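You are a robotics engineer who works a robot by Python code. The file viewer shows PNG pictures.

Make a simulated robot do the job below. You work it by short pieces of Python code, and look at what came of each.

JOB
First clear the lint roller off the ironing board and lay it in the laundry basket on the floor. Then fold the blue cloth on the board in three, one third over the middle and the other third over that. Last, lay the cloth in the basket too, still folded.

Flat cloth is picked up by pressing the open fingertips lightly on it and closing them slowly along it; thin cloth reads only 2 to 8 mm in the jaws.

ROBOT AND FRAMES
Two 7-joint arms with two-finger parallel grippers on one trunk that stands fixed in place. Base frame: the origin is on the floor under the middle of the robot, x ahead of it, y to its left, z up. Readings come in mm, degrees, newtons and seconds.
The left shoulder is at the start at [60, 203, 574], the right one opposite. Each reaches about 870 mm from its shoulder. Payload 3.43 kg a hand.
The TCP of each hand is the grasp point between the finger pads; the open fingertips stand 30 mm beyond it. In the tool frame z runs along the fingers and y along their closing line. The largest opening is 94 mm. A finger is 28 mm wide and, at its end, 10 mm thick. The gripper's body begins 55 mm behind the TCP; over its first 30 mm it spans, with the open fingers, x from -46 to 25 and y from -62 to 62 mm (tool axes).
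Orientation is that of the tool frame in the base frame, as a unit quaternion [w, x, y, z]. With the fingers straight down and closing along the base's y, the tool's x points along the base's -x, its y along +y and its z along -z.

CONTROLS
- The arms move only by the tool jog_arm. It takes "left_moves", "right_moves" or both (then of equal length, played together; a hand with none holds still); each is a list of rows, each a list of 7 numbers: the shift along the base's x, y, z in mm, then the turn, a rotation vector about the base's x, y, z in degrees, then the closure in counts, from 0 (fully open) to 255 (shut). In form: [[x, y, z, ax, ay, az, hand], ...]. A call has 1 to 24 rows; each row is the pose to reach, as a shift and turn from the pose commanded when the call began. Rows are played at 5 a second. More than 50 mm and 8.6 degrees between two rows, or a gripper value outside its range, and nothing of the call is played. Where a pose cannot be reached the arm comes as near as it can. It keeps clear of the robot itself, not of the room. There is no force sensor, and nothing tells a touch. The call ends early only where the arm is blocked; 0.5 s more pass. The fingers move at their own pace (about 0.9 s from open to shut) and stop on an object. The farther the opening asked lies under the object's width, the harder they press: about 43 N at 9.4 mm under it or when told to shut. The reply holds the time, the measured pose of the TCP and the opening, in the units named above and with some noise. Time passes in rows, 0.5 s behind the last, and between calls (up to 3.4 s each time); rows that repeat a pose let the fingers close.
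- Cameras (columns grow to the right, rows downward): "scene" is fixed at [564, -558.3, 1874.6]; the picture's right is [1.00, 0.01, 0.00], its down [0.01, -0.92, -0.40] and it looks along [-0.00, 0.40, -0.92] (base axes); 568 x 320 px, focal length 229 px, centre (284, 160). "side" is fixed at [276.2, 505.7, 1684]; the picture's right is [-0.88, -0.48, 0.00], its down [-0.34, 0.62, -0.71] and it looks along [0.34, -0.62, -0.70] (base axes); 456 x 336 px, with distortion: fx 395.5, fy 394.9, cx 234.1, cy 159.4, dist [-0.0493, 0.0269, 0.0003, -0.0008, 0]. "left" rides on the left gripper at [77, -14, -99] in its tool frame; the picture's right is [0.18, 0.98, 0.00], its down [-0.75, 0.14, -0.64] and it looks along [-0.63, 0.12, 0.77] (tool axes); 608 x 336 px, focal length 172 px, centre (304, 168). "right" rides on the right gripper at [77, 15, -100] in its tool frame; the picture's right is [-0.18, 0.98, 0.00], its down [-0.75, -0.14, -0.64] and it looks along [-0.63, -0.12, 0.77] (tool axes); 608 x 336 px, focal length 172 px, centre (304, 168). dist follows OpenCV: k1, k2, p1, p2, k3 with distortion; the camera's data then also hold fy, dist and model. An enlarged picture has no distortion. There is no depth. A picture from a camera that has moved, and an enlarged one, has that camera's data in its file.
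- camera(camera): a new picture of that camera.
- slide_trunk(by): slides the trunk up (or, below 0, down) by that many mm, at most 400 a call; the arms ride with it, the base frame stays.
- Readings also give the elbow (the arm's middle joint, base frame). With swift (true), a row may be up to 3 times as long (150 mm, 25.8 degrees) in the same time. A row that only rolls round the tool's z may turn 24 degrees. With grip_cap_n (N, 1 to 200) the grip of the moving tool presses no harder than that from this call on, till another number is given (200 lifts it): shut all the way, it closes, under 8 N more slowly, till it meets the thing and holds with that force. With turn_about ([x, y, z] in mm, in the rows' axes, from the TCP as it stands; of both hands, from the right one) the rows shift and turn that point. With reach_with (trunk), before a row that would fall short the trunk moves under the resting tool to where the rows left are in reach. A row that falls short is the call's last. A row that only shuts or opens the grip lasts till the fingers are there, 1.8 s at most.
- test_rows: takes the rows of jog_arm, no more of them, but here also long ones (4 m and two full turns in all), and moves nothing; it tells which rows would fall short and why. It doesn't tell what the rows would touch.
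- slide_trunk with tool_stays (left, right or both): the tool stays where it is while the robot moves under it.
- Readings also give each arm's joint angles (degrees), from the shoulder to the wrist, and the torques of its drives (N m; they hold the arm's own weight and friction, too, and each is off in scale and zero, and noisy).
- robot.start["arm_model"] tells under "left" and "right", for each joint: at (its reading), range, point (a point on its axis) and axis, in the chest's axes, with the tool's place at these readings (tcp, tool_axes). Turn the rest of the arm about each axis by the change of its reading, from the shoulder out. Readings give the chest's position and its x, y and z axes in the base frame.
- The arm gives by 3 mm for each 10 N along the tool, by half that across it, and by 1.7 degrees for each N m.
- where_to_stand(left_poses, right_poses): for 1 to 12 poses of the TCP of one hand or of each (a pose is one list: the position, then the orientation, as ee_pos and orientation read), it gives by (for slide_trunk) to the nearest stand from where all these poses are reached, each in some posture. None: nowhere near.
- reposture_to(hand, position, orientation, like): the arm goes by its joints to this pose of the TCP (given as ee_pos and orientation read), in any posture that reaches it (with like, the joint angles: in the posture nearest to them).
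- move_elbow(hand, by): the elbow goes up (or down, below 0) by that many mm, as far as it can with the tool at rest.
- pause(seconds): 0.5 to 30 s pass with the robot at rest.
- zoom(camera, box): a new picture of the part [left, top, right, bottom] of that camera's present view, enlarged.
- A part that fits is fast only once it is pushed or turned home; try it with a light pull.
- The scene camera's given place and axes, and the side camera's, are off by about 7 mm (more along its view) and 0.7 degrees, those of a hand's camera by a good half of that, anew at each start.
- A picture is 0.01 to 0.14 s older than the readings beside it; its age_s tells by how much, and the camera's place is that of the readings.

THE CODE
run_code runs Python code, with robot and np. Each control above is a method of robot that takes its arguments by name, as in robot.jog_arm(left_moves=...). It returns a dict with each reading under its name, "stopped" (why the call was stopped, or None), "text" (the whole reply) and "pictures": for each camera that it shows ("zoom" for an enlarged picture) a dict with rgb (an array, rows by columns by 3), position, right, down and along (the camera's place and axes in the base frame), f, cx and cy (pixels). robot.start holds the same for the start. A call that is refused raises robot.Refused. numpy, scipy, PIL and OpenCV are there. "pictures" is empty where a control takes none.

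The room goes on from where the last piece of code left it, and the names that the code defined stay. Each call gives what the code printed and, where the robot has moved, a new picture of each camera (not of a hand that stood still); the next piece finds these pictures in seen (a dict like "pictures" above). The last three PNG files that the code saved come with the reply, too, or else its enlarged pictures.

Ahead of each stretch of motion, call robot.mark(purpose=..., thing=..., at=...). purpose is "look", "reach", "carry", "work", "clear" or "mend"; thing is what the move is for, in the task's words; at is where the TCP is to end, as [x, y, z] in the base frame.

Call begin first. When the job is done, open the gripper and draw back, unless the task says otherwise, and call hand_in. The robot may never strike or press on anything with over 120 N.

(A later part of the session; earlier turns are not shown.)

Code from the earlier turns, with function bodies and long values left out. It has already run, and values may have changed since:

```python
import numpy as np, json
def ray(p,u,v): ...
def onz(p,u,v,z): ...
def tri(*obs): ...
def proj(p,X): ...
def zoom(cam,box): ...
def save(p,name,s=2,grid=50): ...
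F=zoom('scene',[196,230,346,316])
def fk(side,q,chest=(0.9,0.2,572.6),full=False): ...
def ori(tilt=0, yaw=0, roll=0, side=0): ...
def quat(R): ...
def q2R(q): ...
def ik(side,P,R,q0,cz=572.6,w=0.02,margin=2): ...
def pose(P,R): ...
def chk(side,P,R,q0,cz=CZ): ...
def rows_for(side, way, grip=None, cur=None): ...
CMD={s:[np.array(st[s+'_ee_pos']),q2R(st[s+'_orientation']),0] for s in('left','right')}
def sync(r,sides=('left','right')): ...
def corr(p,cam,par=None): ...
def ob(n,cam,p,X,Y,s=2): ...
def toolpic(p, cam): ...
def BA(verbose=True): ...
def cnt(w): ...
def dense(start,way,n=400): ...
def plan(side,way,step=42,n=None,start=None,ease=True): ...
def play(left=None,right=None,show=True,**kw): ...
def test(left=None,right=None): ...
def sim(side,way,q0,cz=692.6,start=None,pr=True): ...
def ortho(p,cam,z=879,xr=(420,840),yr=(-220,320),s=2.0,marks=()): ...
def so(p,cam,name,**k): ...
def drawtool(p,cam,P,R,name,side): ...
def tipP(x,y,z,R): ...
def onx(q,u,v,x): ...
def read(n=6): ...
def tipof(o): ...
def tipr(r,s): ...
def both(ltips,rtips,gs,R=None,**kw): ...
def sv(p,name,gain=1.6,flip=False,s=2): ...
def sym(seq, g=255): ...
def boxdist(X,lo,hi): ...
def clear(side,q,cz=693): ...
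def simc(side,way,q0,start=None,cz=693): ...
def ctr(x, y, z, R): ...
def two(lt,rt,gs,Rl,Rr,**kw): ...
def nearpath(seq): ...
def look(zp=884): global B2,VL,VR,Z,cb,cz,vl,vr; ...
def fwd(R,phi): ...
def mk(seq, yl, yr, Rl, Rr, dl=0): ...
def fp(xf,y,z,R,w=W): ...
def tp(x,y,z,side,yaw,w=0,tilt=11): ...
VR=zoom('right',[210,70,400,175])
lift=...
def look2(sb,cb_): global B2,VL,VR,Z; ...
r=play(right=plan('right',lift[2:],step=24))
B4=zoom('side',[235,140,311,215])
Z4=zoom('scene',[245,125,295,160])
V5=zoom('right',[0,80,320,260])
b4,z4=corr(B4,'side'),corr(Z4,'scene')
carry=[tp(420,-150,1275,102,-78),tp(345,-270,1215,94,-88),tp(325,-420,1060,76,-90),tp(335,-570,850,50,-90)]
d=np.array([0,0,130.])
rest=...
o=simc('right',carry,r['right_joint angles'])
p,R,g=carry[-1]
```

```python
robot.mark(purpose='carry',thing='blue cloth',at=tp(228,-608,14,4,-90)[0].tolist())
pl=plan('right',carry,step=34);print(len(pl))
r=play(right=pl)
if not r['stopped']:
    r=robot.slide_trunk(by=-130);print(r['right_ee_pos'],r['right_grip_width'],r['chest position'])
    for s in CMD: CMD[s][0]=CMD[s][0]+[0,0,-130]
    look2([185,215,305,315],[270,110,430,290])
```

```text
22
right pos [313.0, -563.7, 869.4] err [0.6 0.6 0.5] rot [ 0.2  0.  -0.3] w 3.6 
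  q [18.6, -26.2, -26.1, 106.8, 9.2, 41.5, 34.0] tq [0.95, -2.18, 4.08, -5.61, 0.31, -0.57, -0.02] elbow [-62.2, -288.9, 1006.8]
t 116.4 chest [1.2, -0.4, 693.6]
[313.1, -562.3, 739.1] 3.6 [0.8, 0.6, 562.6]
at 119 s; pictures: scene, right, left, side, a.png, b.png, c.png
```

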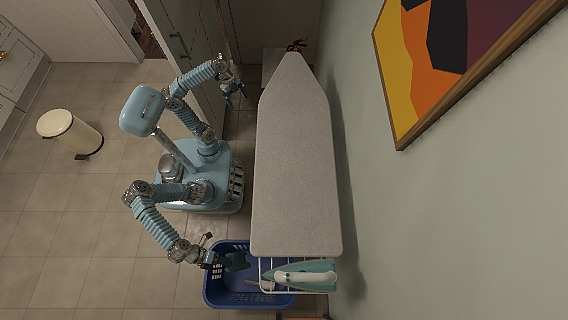

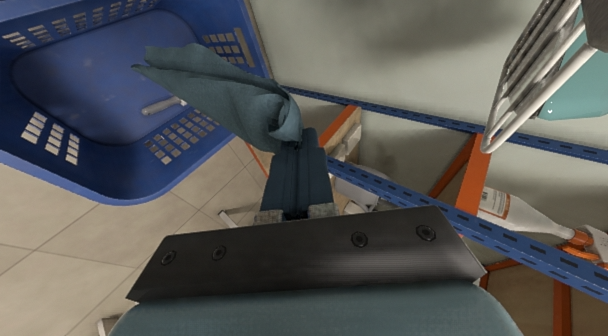

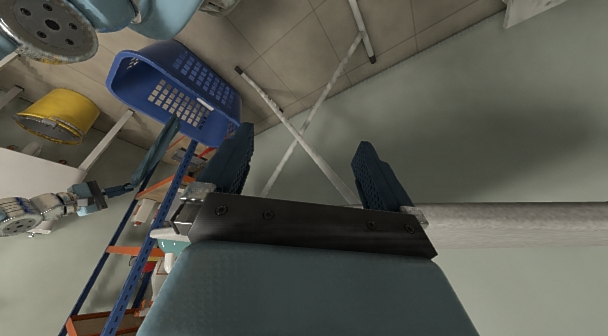

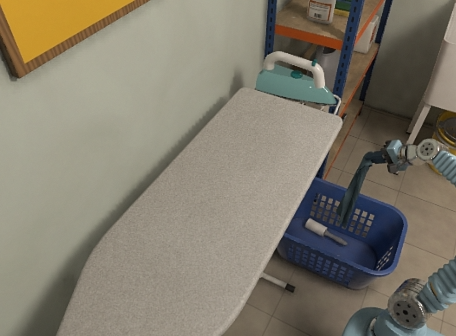

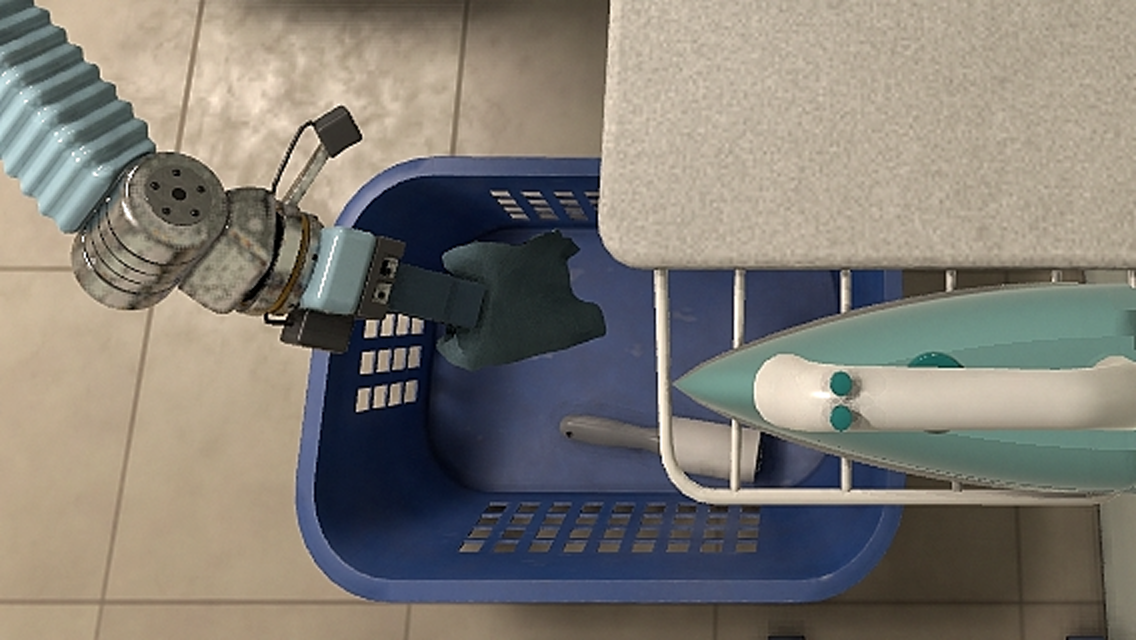

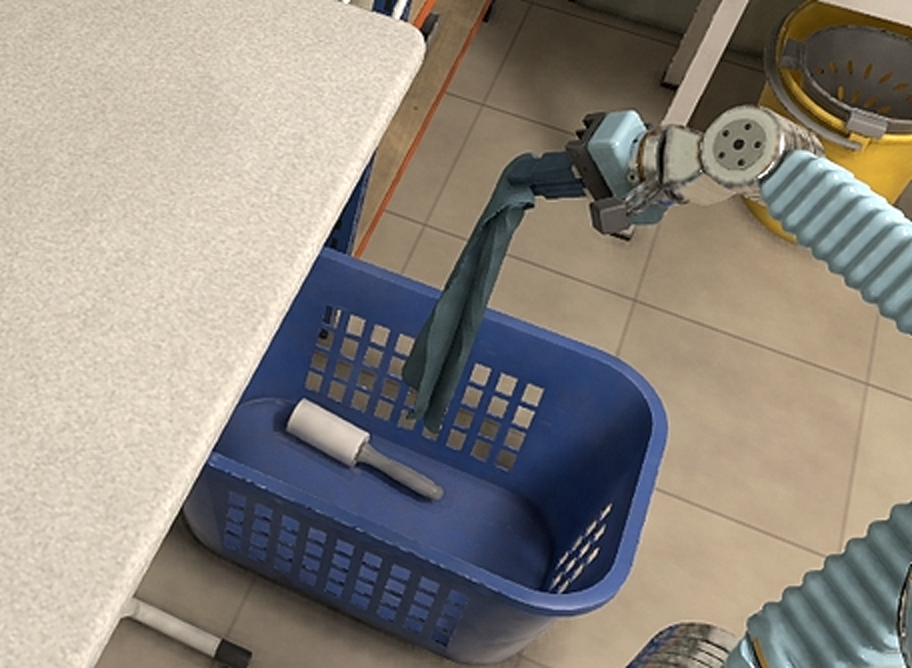

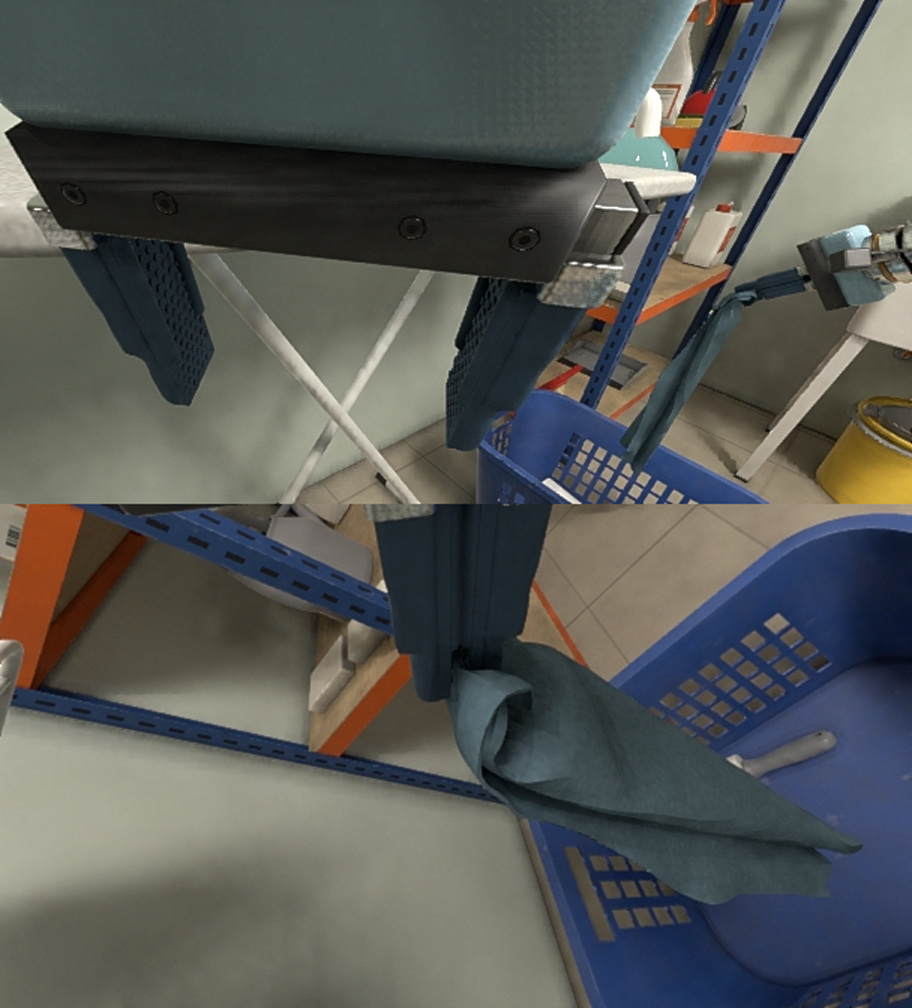

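```python
way=[tp(390,-605,580,36,-93),tp(495,-618,455,28,-95),tp(525,-620,385,26,-95)]
test(right=way)
r=play(right=plan('right',way,step=30));print(clear('right',r['right_joint angles'],563))
look2([205,225,325,315],[265,140,415,290])
```

```text
every row is in reach
right pos [512.1, -612.2, 409.3] err [-0.5  1.  -2.2] rot [ 0.1 -0.1 -0. ] w 3.6 
  q [23.0, 32.0, -27.1, 90.8, 22.6, 19.7, 33.3] tq [-6.73, -14.01, -0.39, -4.95, 0.0, -0.41, -0.03] elbow [247.6, -387.6, 787.4]
t 122.4 chest [0.6, -0.5, 563.5]
(116, 113, 328)
at 123 s; pictures: scene, right, side, a.png, b.png, c.png
```

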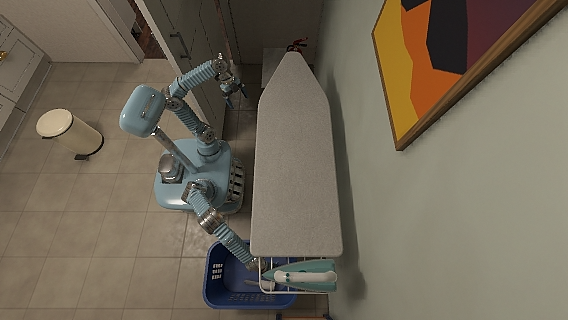

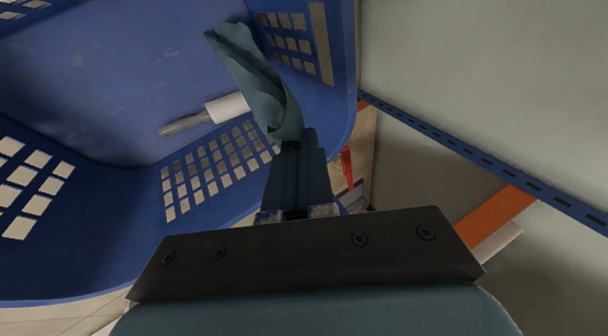

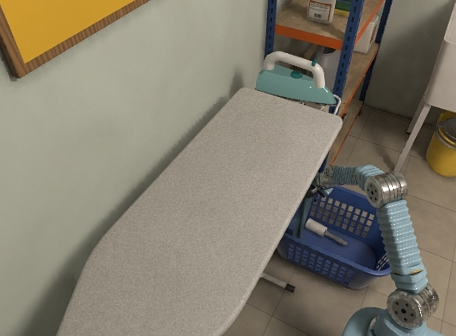

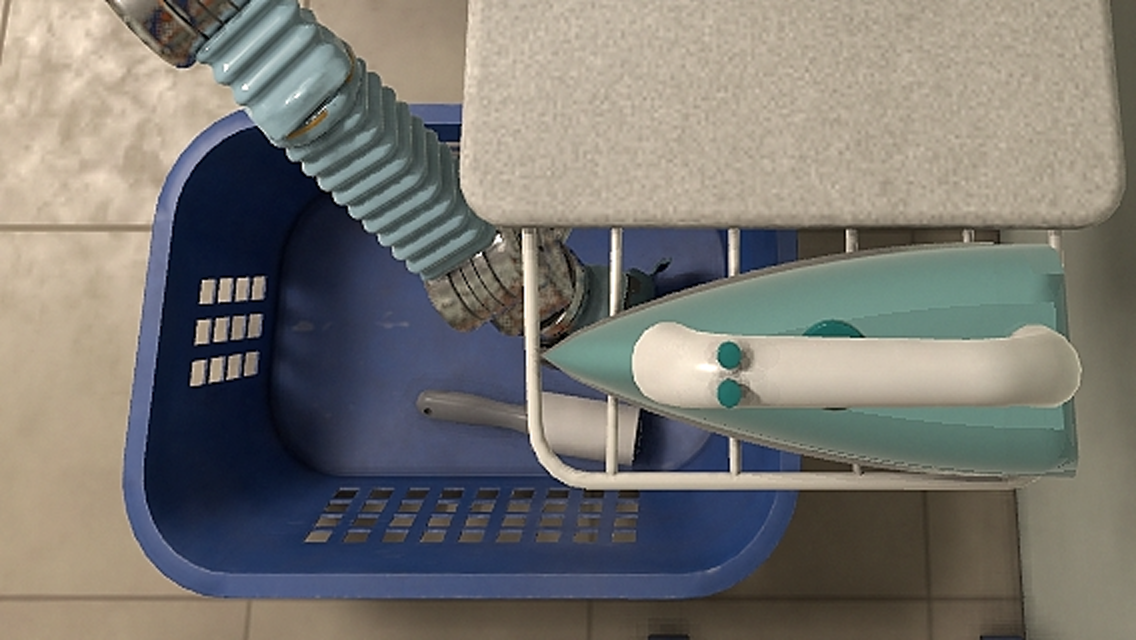

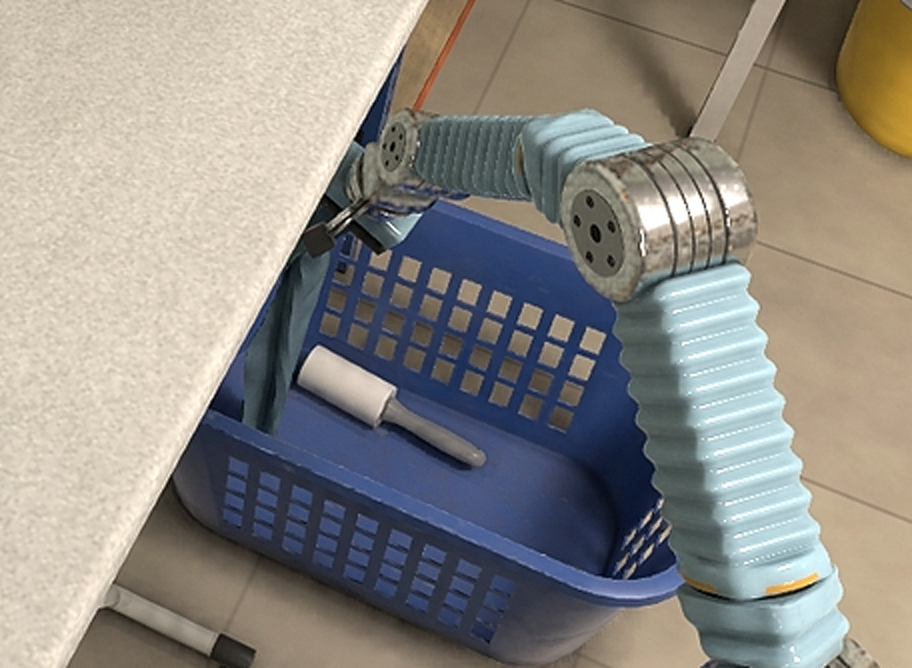

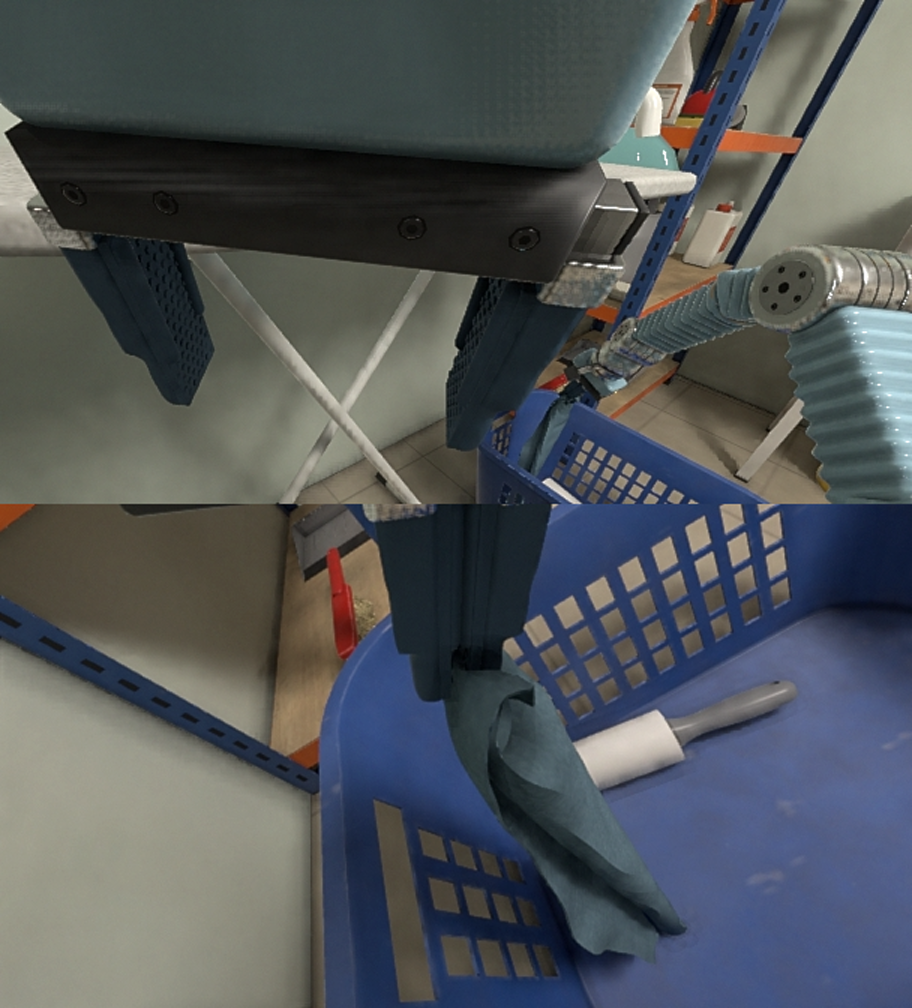

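```python
w1=[tp(552,-619,390,26,-95),tp(570,-618,386,26,-95)]
w2=[tp(563,-618,368,26,-95),tp(526,-617,346,25,-94),tp(468,-616,308,22,-93),tp(405,-615,252,18,-92),tp(345,-614,192,15,-91)]
test(right=w1+w2)
pl=plan('right',w1,step=14)+plan('right',w2,step=24,start=w1[-1]);print(len(pl))
r=play(right=pl)
look2([205,225,325,315],[265,140,415,290])
```

```text
every row is in reach
19
right pos [335.9, -606.0, 219.6] err [-1.6  2.1 -0.8] rot [ 0.1 -0.2 -0.1] w 3.5 
  q [58.7, 41.1, -1.9, 107.0, 18.1, -2.8, 11.8] tq [-5.18, -15.3, 0.95, -2.35, 0.0, -0.18, -0.05] elbow [191.3, -485.4, 708.8]
t 128.8 chest [0.3, -0.6, 563.5]
at 129 s; pictures: scene, right, side, a.png, b.png, c.png
```

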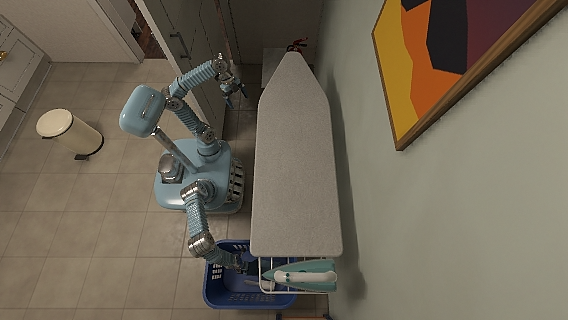

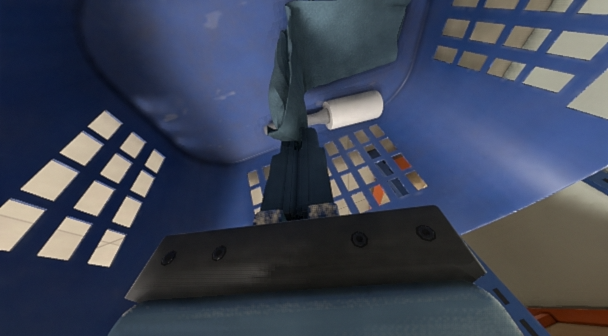

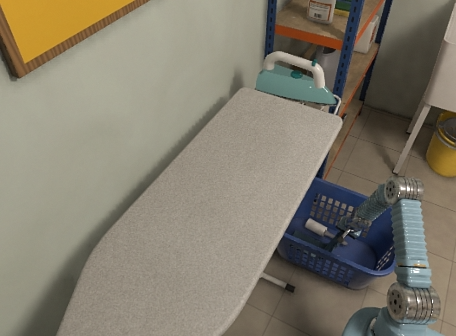

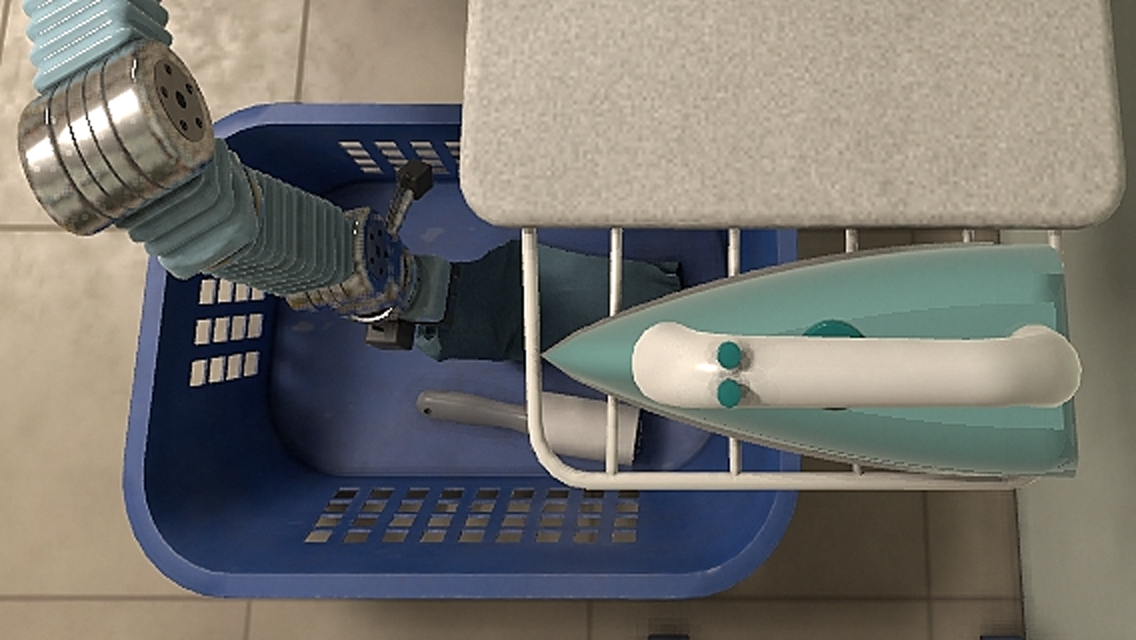

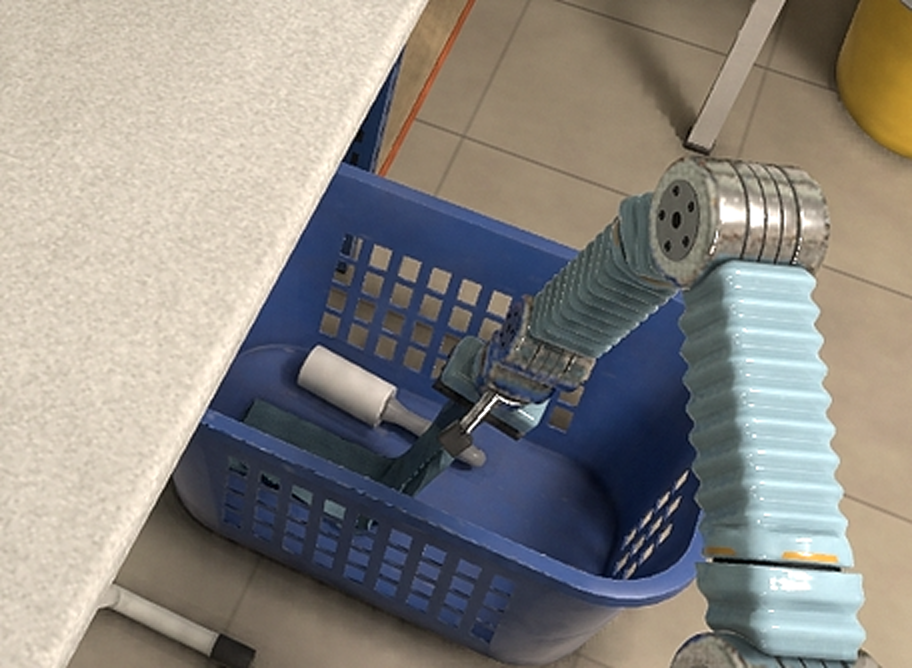

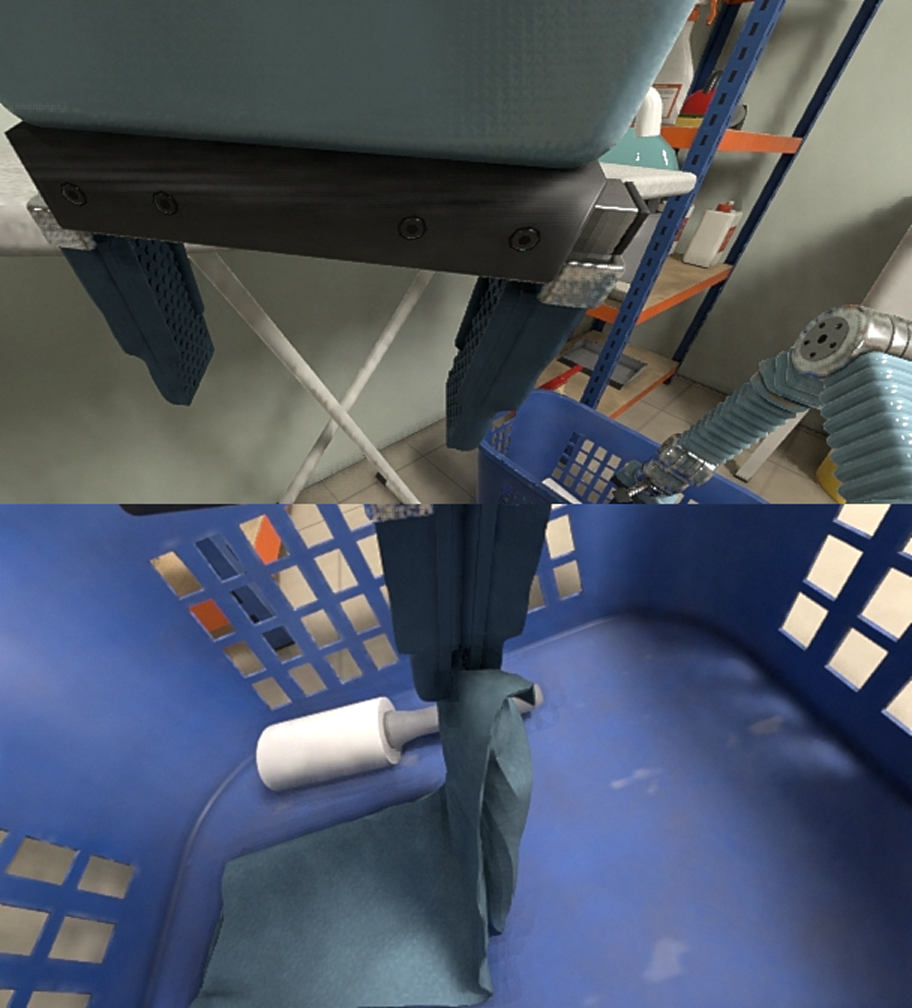

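```python
vr=corr(VR,'right');cF=corr(F,'scene');H_,W_=VR['rgb'].shape[:2]
def un(X,Y): return W_-X/1.5,H_-(Y-504)/1.5
print(tri((cF,381/2,207/2),(vr,*un(665,960))),tri((cF,322/2,305/2),(vr,*un(635,778))))
print([onz(vr,*un(X,Y),14).round() for X,Y in((226,862),(440,795),(490,1000),(195,1000))])
w3=[tp(290,-612,128,11,-90),tp(250,-610,74,7,-90),tp(226,-609,38,4,-90),tp(217,-609,22,3,-90)]
test(right=w3)
r=play(right=plan('right',w3,step=22))
look2([205,225,325,315],[265,140,415,290])
```

```text
(array([ 304.3, -545.1,   12.6]), [0.7, 0.7]) (array([ 258.2, -635. ,   -8. ]), [8.1, 8.1])
[array([ 562., -669.,   14.]), array([ 396., -660.,   14.]), array([ 391., -552.,   14.]), array([ 566., -594.,   14.])]
every row is in reach
right pos [215.9, -600.9, 50.9] err [ 0.4  2.4 -0.5] rot [-0.  -0.1 -0.1] w 3.5 
  q [67.0, 64.4, -6.4, 96.2, 13.3, -11.0, 7.9] tq [-3.86, -15.38, -0.13, -0.99, -0.07, -0.15, -0.1] elbow [183.5, -526.3, 569.6]
t 132.0 chest [0.2, -0.6, 563.5]
at 132 s; pictures: scene, right, side, a.png, b.png, c.png
```

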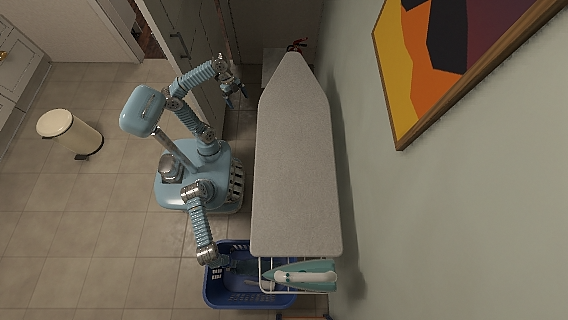

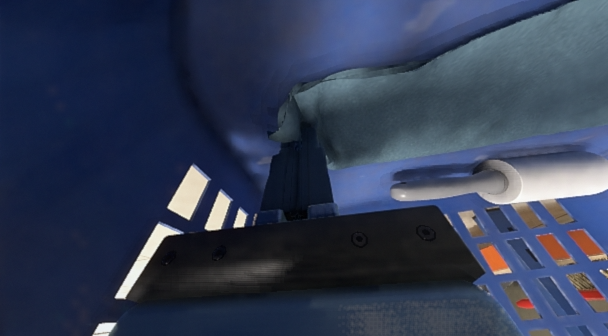

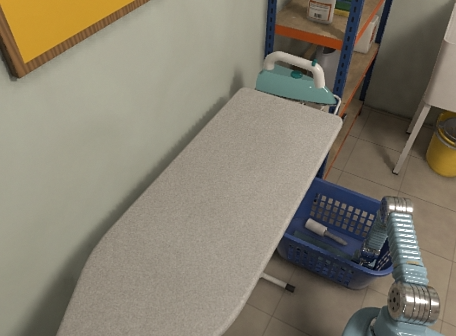

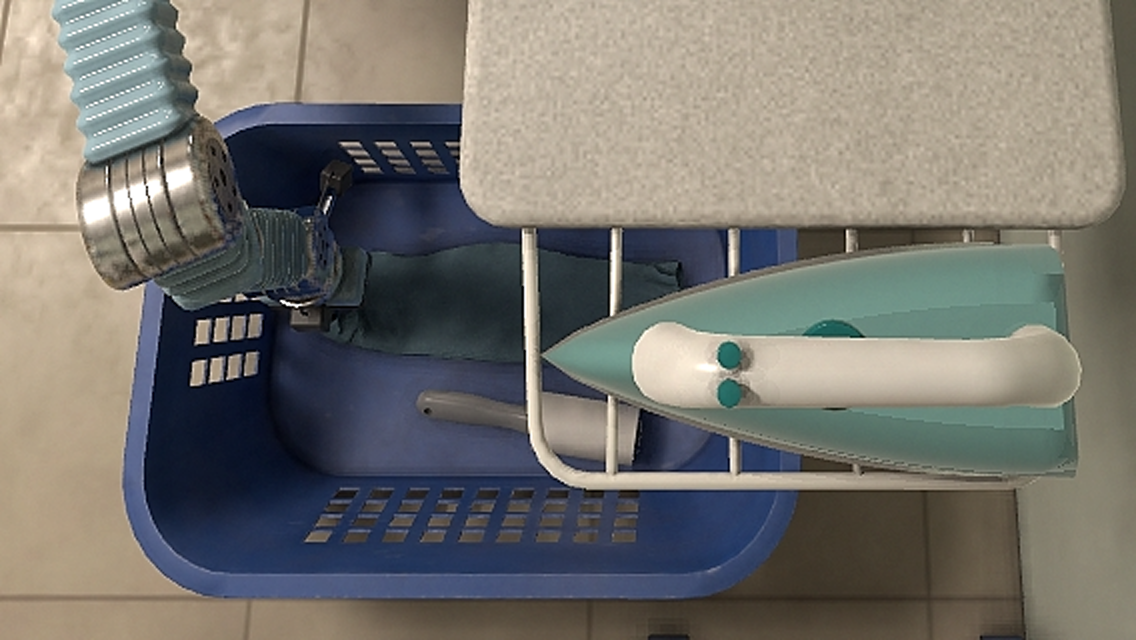

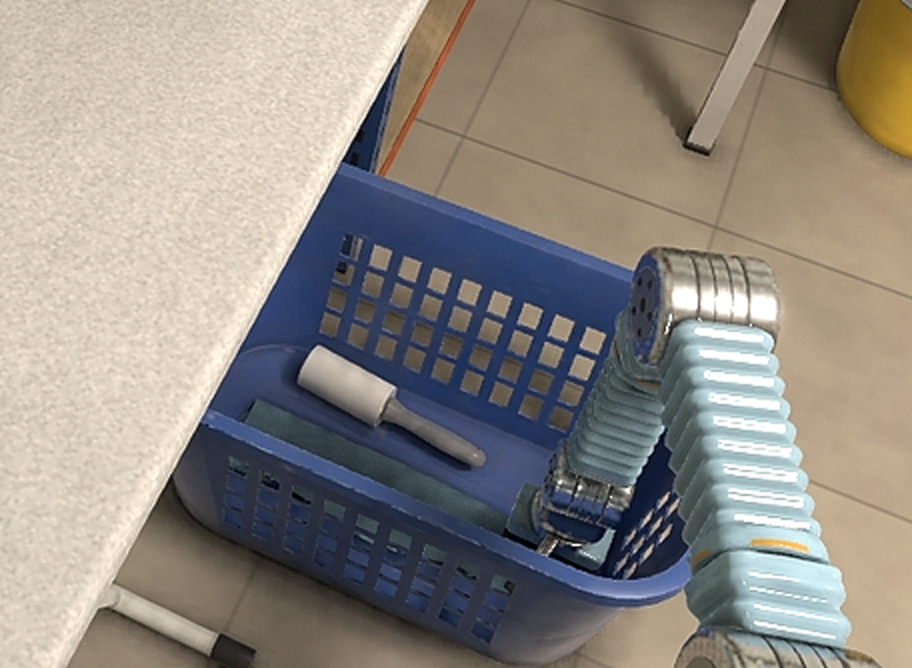

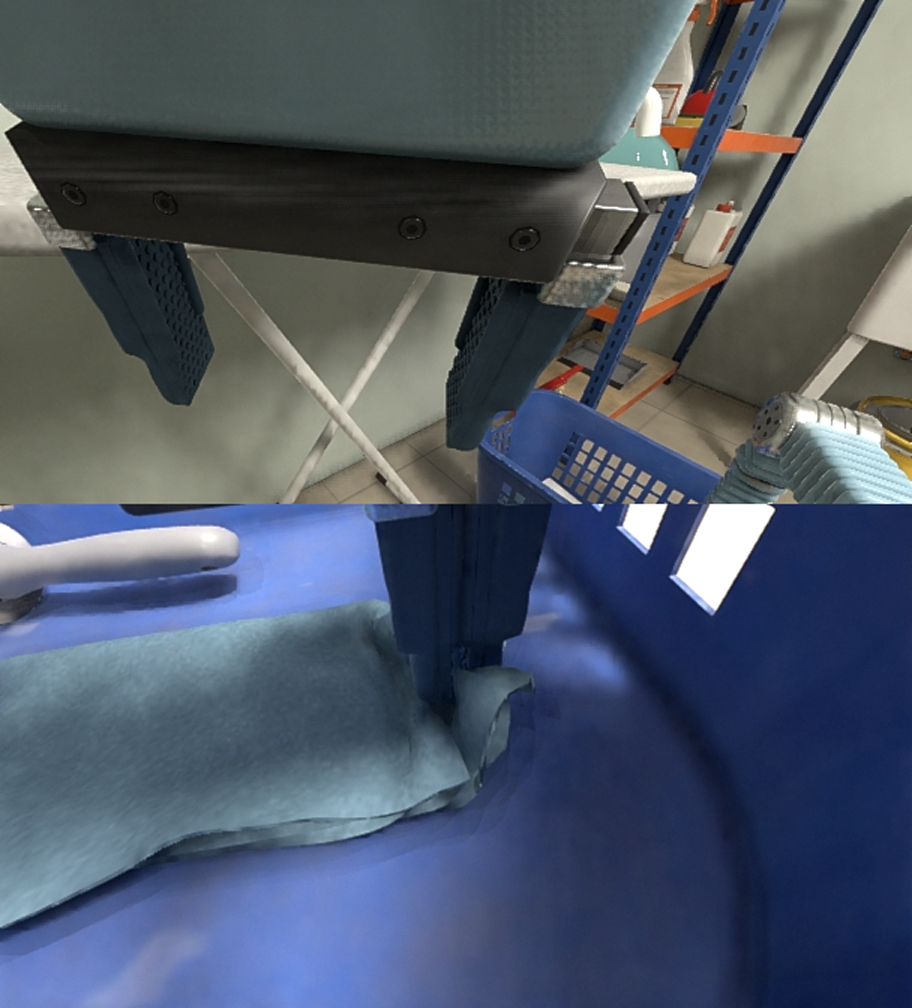

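```python
print(CMD)
look2([205,225,325,315],[265,140,415,290])
```

```text
{'left': [array([325., 245., 855.]), array([[-0.7,  0.7,  0.3],
       [ 0.7,  0.7, -0.3],
       [-0.4,  0. , -0.9]]), 0], 'right': [array([ 215.5, -603.3,   51.4]), array([[ 0. ,  1. ,  0.1],
       [ 1. ,  0. , -0.2],
       [-0.2,  0.1, -1. ]]), 255.0]}
at 132 s; pictures: a.png, b.png, c.png
```

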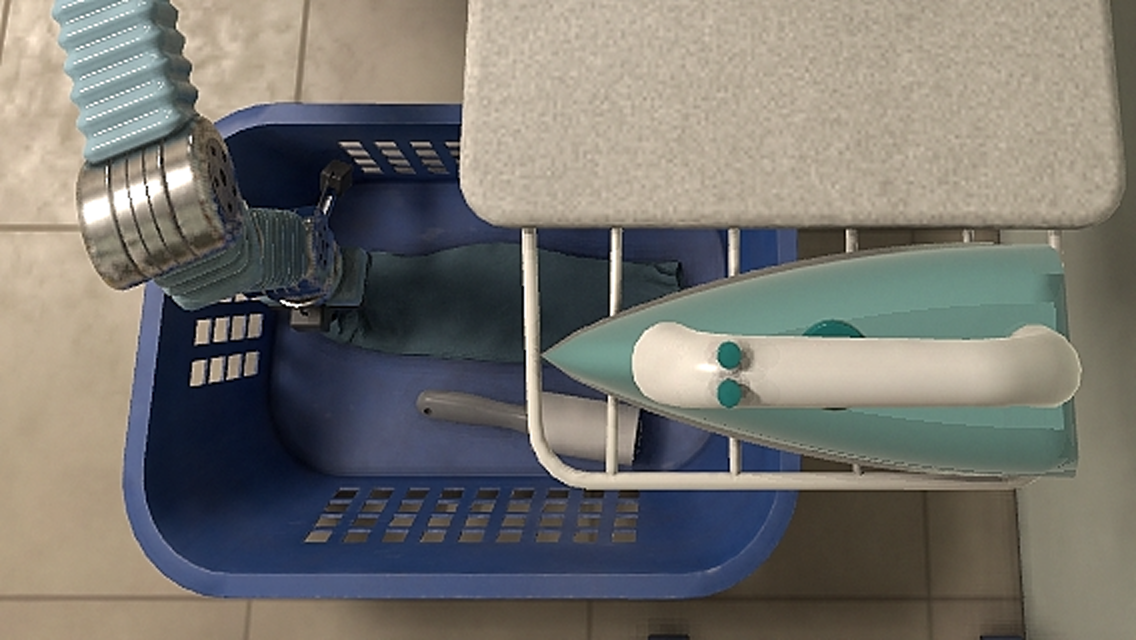

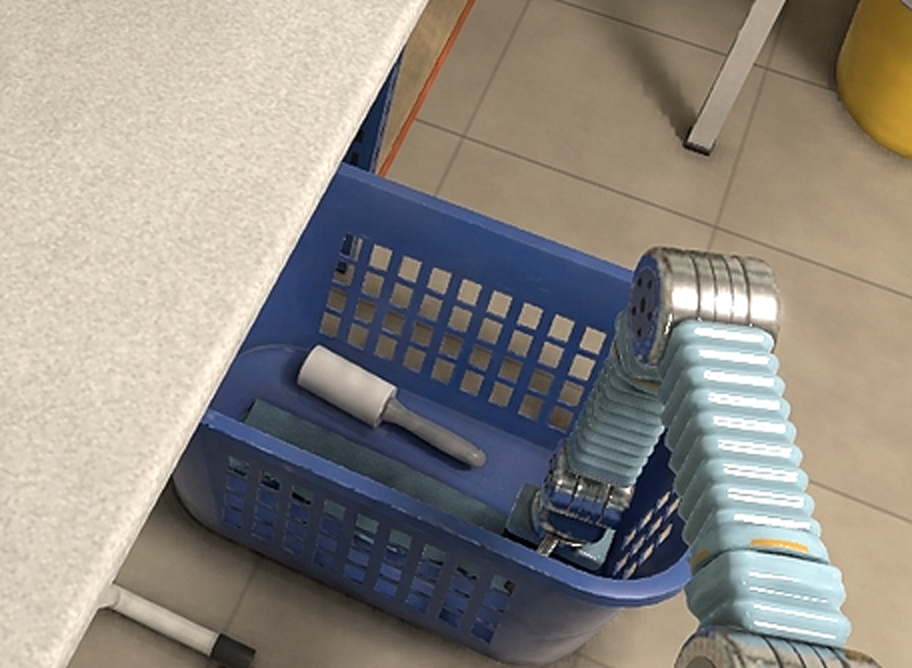

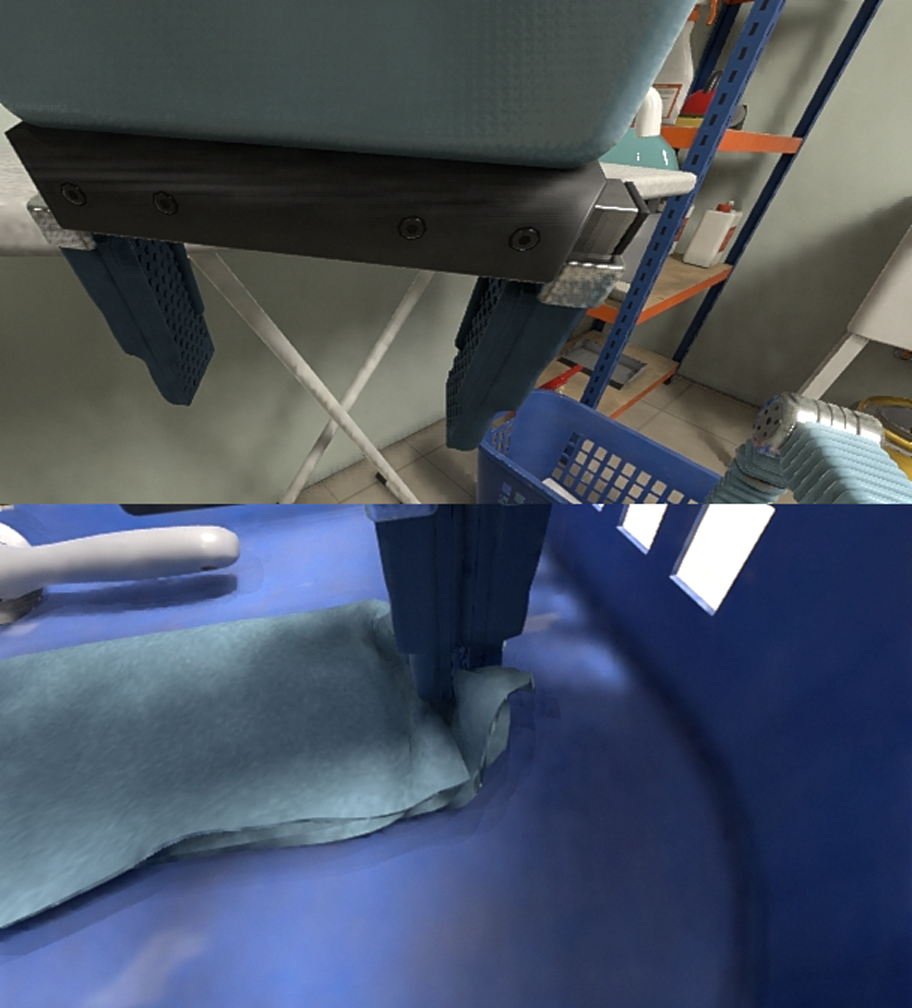

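```python
way=[tp(216,-609,18,2,-90,w=0), tp(213,-609,17,1,-90,w=10), tp(208,-609,17,0,-90,w=20), tp(204,-609,17,-1,-90,w=30), tp(200,-609,17,-2,-90,w=40)]
P0,R0,c0=CMD['right']
from scipy.spatial.transform import Rotation as Rot
rows=[]
for P,R,c in way:
    rows.append(list(np.array(P)-P0)+list(Rot.from_matrix(R@R0.T).as_rotvec(degrees=True))+[c])
print(np.round(rows,1))
print(robot.test_rows(right_moves=rows)['text'][:400])
```

```text
[[ -0.5   0.   -4.   -0.    1.    0.  255. ]
 [ -3.    0.   -5.   -0.    2.    0.  227.9]
 [ -7.5   0.   -5.   -0.    3.    0.  200.7]
 [-10.9   0.   -5.   -0.    4.    0.  173.6]
 [-14.4   0.   -5.   -0.    5.    0.  146.5]]
every row is in reach
at 132 s; pictures: scene, side
```

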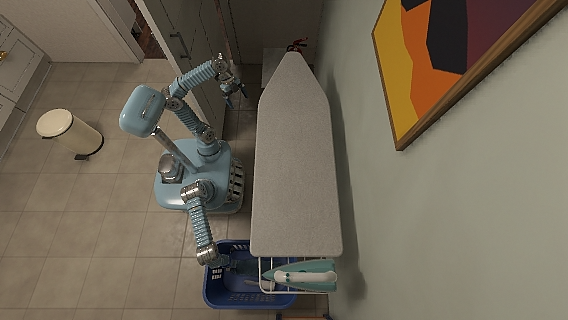

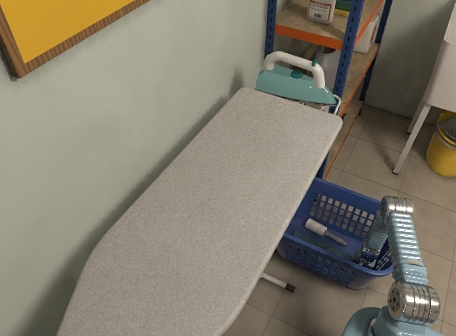

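```python
robot.mark(purpose='clear', thing='folded blue cloth in the basket', at=[201,-603,46])
r=play(right=rows)
look2([205,225,325,315],[265,140,415,290])
```

```text
Traceback (most recent call last):
  File "code78", line 2, in <module>
    r=play(right=rows)
  File "code15", line 29, in play
    r=robot.jog_arm(**{s+'_moves':rows_for(s,v[i:i+per]) for s,v in seq.items()},**kw)
                                  ~~~~~~~~^^^^^^^^^^^^^^
  File "code7", line 7, in rows_for
    for P,R,g in way:
        ^^^^^
ValueError: too many values to unpack (expected 3)
at 132 s; pictures: none, as the robot has not moved
```

```python
r=play(right=way)
look2([205,225,325,315],[265,140,415,290])
```

```text
right pos [201.2, -601.5, 44.0] err [ 0.2  1.8 -2.4] rot [-0.2 -0.4 -0.1] w 40.3 
  q [61.9, 66.1, -13.0, 95.1, 17.0, -9.0, 8.4] tq [-4.31, -14.56, -1.14, -0.77, -0.02, -0.3, -0.08] elbow [208.2, -514.5, 562.7]
t 133.4 chest [0.3, -0.6, 563.5]
at 134 s; pictures: scene, right, side, a.png, b.png, c.png
```

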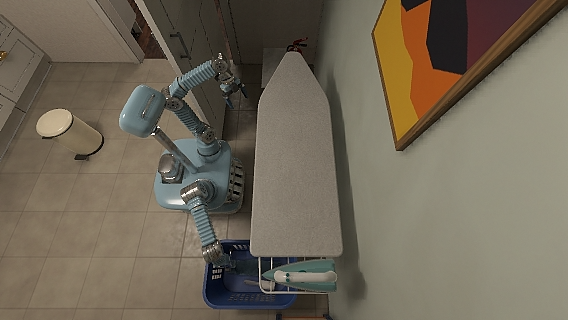

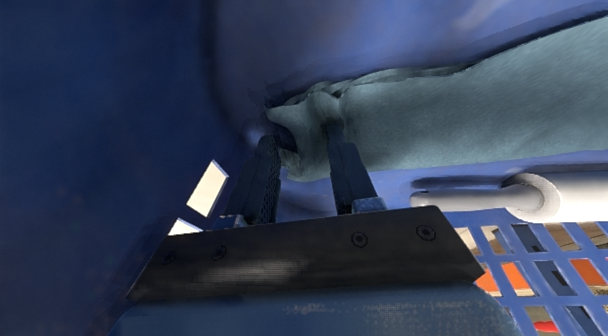

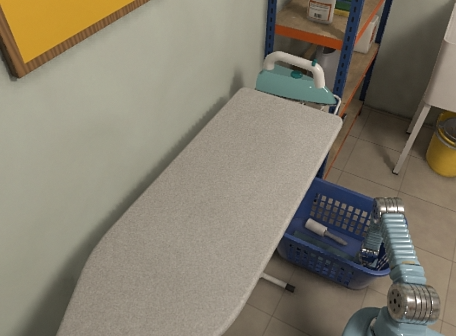

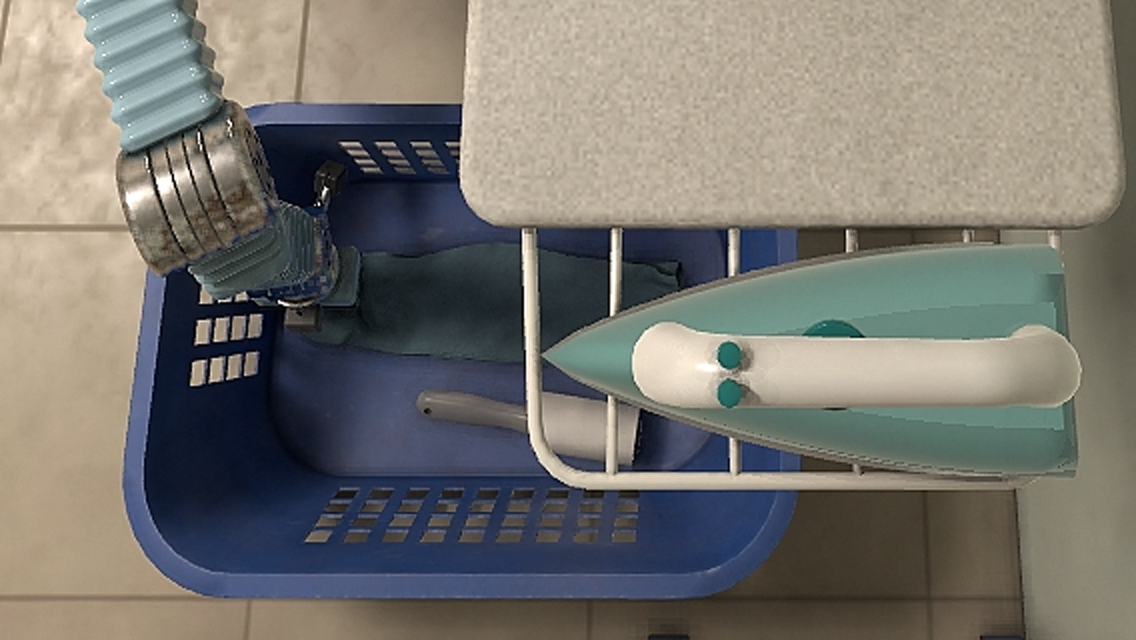

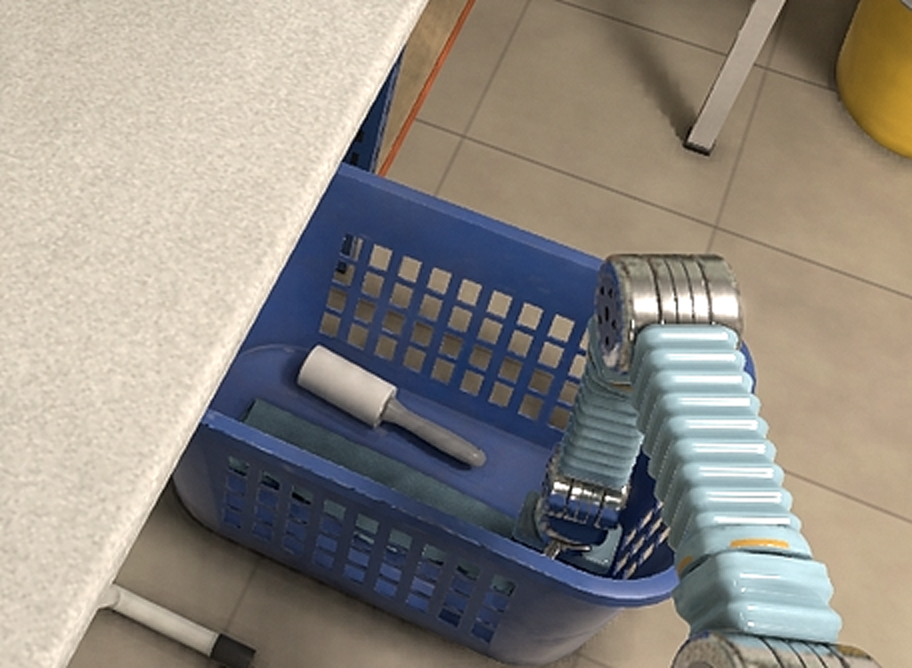

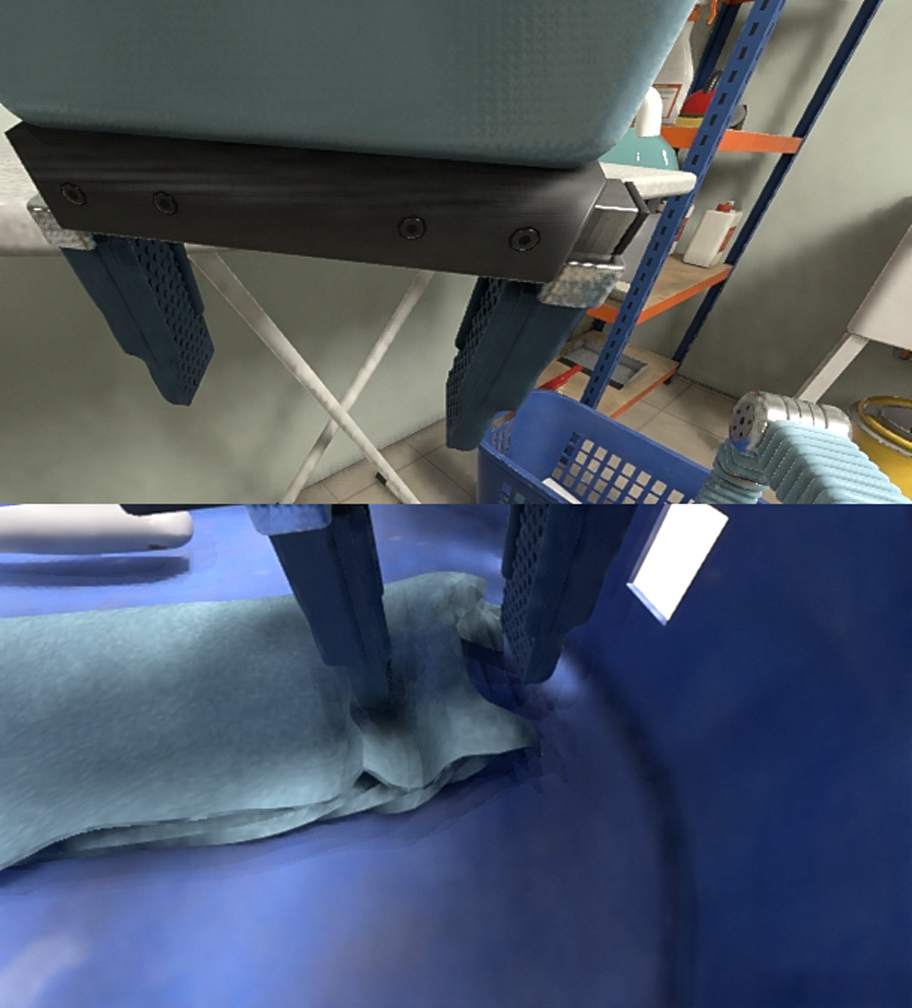

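```python
from PIL import Image
p=robot.zoom(camera='right',box=[240,65,380,200])['pictures']['zoom']
im=Image.fromarray(p['rgb']).rotate(180)
a=np.asarray(im).astype(float); a=np.clip(a*1.5,0,255).astype(np.uint8)
Image.fromarray(a).save('a.png'); print(a.shape)
```

```text
(336, 608, 3)
at 134 s; pictures: a.png
```

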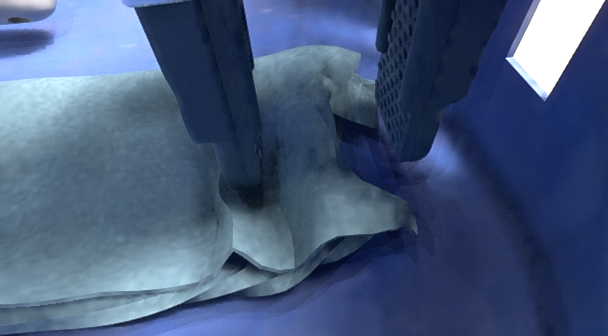

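```python
robot.mark(purpose='clear', thing='folded blue cloth in the basket', at=[290,-590,480])
way=[tp(200,-609,32,-2,-90,w=42), tp(206,-609,65,-1,-90,w=50), tp(222,-608,105,0,-90,w=60), tp(238,-607,140,0,-90,w=72)]
r=play(right=way)
look2([205,225,325,315],[265,140,415,290])
p=robot.zoom(camera='right',box=[180,40,460,195])['pictures']['zoom']
im=Image.fromarray(p['rgb']).rotate(180)
a=np.asarray(im).astype(float); a=np.clip(a*1.3,0,255).astype(np.uint8)
Image.fromarray(a).resize((1216,672),Image.LANCZOS).save('b.png')
```

```text
Traceback (most recent call last):
  File "code81", line 3, in <module>
    r=play(right=way)
  File "code15", line 29, in play
    r=robot.jog_arm(**{s+'_moves':rows_for(s,v[i:i+per]) for s,v in seq.items()},**kw)
Refused: row 1 steps farther than a row can; nothing moved
at 134 s; pictures: scene, side
```

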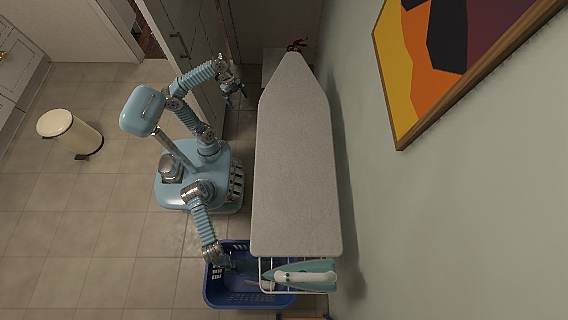

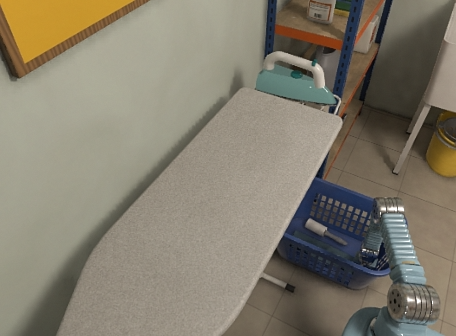

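```python
print(CMD['right'])
for w in way: print(np.round(w[0],1), w[2])
print(np.round(rows_for('right',way),1))
print(Rot, cnt(42))
```

```text
[array([ 201. , -603.3,   46.4]), array([[-0. ,  1. , -0. ],
       [ 1. ,  0. , -0.2],
       [-0.2, -0. , -1. ]]), 146.48936170212767]
[ 206.7 -601.9   60.4] 141.06382978723406
[ 212.2 -601.9   93.5] 119.36170212765958
[ 227.7 -600.9  133.6] 92.23404255319149
[ 243.7 -599.9  168.6] 59.68085106382979
[[  5.7   1.4  13.9 -14.1 -11.  -89.1 141.1]
 [ 11.2   1.4  47.  -13.3 -11.8 -89.2 119.4]
 [ 26.7   2.4  87.1 -12.6 -12.6 -89.4  92.2]
 [ 42.7   3.4 122.1 -12.6 -12.6 -89.4  59.7]]
<class 'scipy.spatial.transform._rotation.Rotation'> 141.06382978723406
at 134 s; pictures: none, as the robot has not moved
```

```python
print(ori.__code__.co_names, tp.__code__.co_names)
R0=np.diag([-1.,1.,-1.])
chk=tp(200,-609,17,-2,-90,w=40)
print(chk[0]-CMD['right'][0], np.abs(chk[1]-CMD['right'][1]).max())
way=[tp(200,-609,32,-2,-90,w=42), tp(206,-609,65,-1,-90,w=50), tp(222,-608,105,0,-90,w=60), tp(238,-607,140,0,-90,w=72)]
print(np.round(rows_for('right',way),1))
```

```text
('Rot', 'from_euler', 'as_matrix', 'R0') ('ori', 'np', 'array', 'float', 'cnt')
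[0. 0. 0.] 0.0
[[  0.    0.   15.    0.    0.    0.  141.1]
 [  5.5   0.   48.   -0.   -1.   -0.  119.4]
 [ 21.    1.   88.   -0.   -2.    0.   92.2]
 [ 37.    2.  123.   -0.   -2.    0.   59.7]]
at 134 s; pictures: none, as the robot has not moved
```

```python
r=play(right=way)
look2([205,225,325,315],[265,140,415,290])
pz=robot.zoom(camera='right',box=[180,40,460,195])['pictures']['zoom']
az=np.clip(np.asarray(Image.fromarray(pz['rgb']).rotate(180)).astype(float)*1.3,0,255).astype(np.uint8)
Image.fromarray(az).resize((1216,672),Image.LANCZOS).save('b.png')
```

```text
right pos [238.1, -598.5, 169.1] err [ 0.1  2.8 -0.3] rot [-0. -0. -0.] w 72.3 
  q [51.3, 47.4, -18.6, 109.4, 19.6, -3.2, 9.4] tq [-4.56, -13.93, -1.33, -1.72, -0.01, -0.19, -0.08] elbow [224.4, -483.8, 682.5]
t 135.0 chest [0.3, -0.6, 563.5]
at 135 s; pictures: scene, right, side, a.png, c.png, b.png
```

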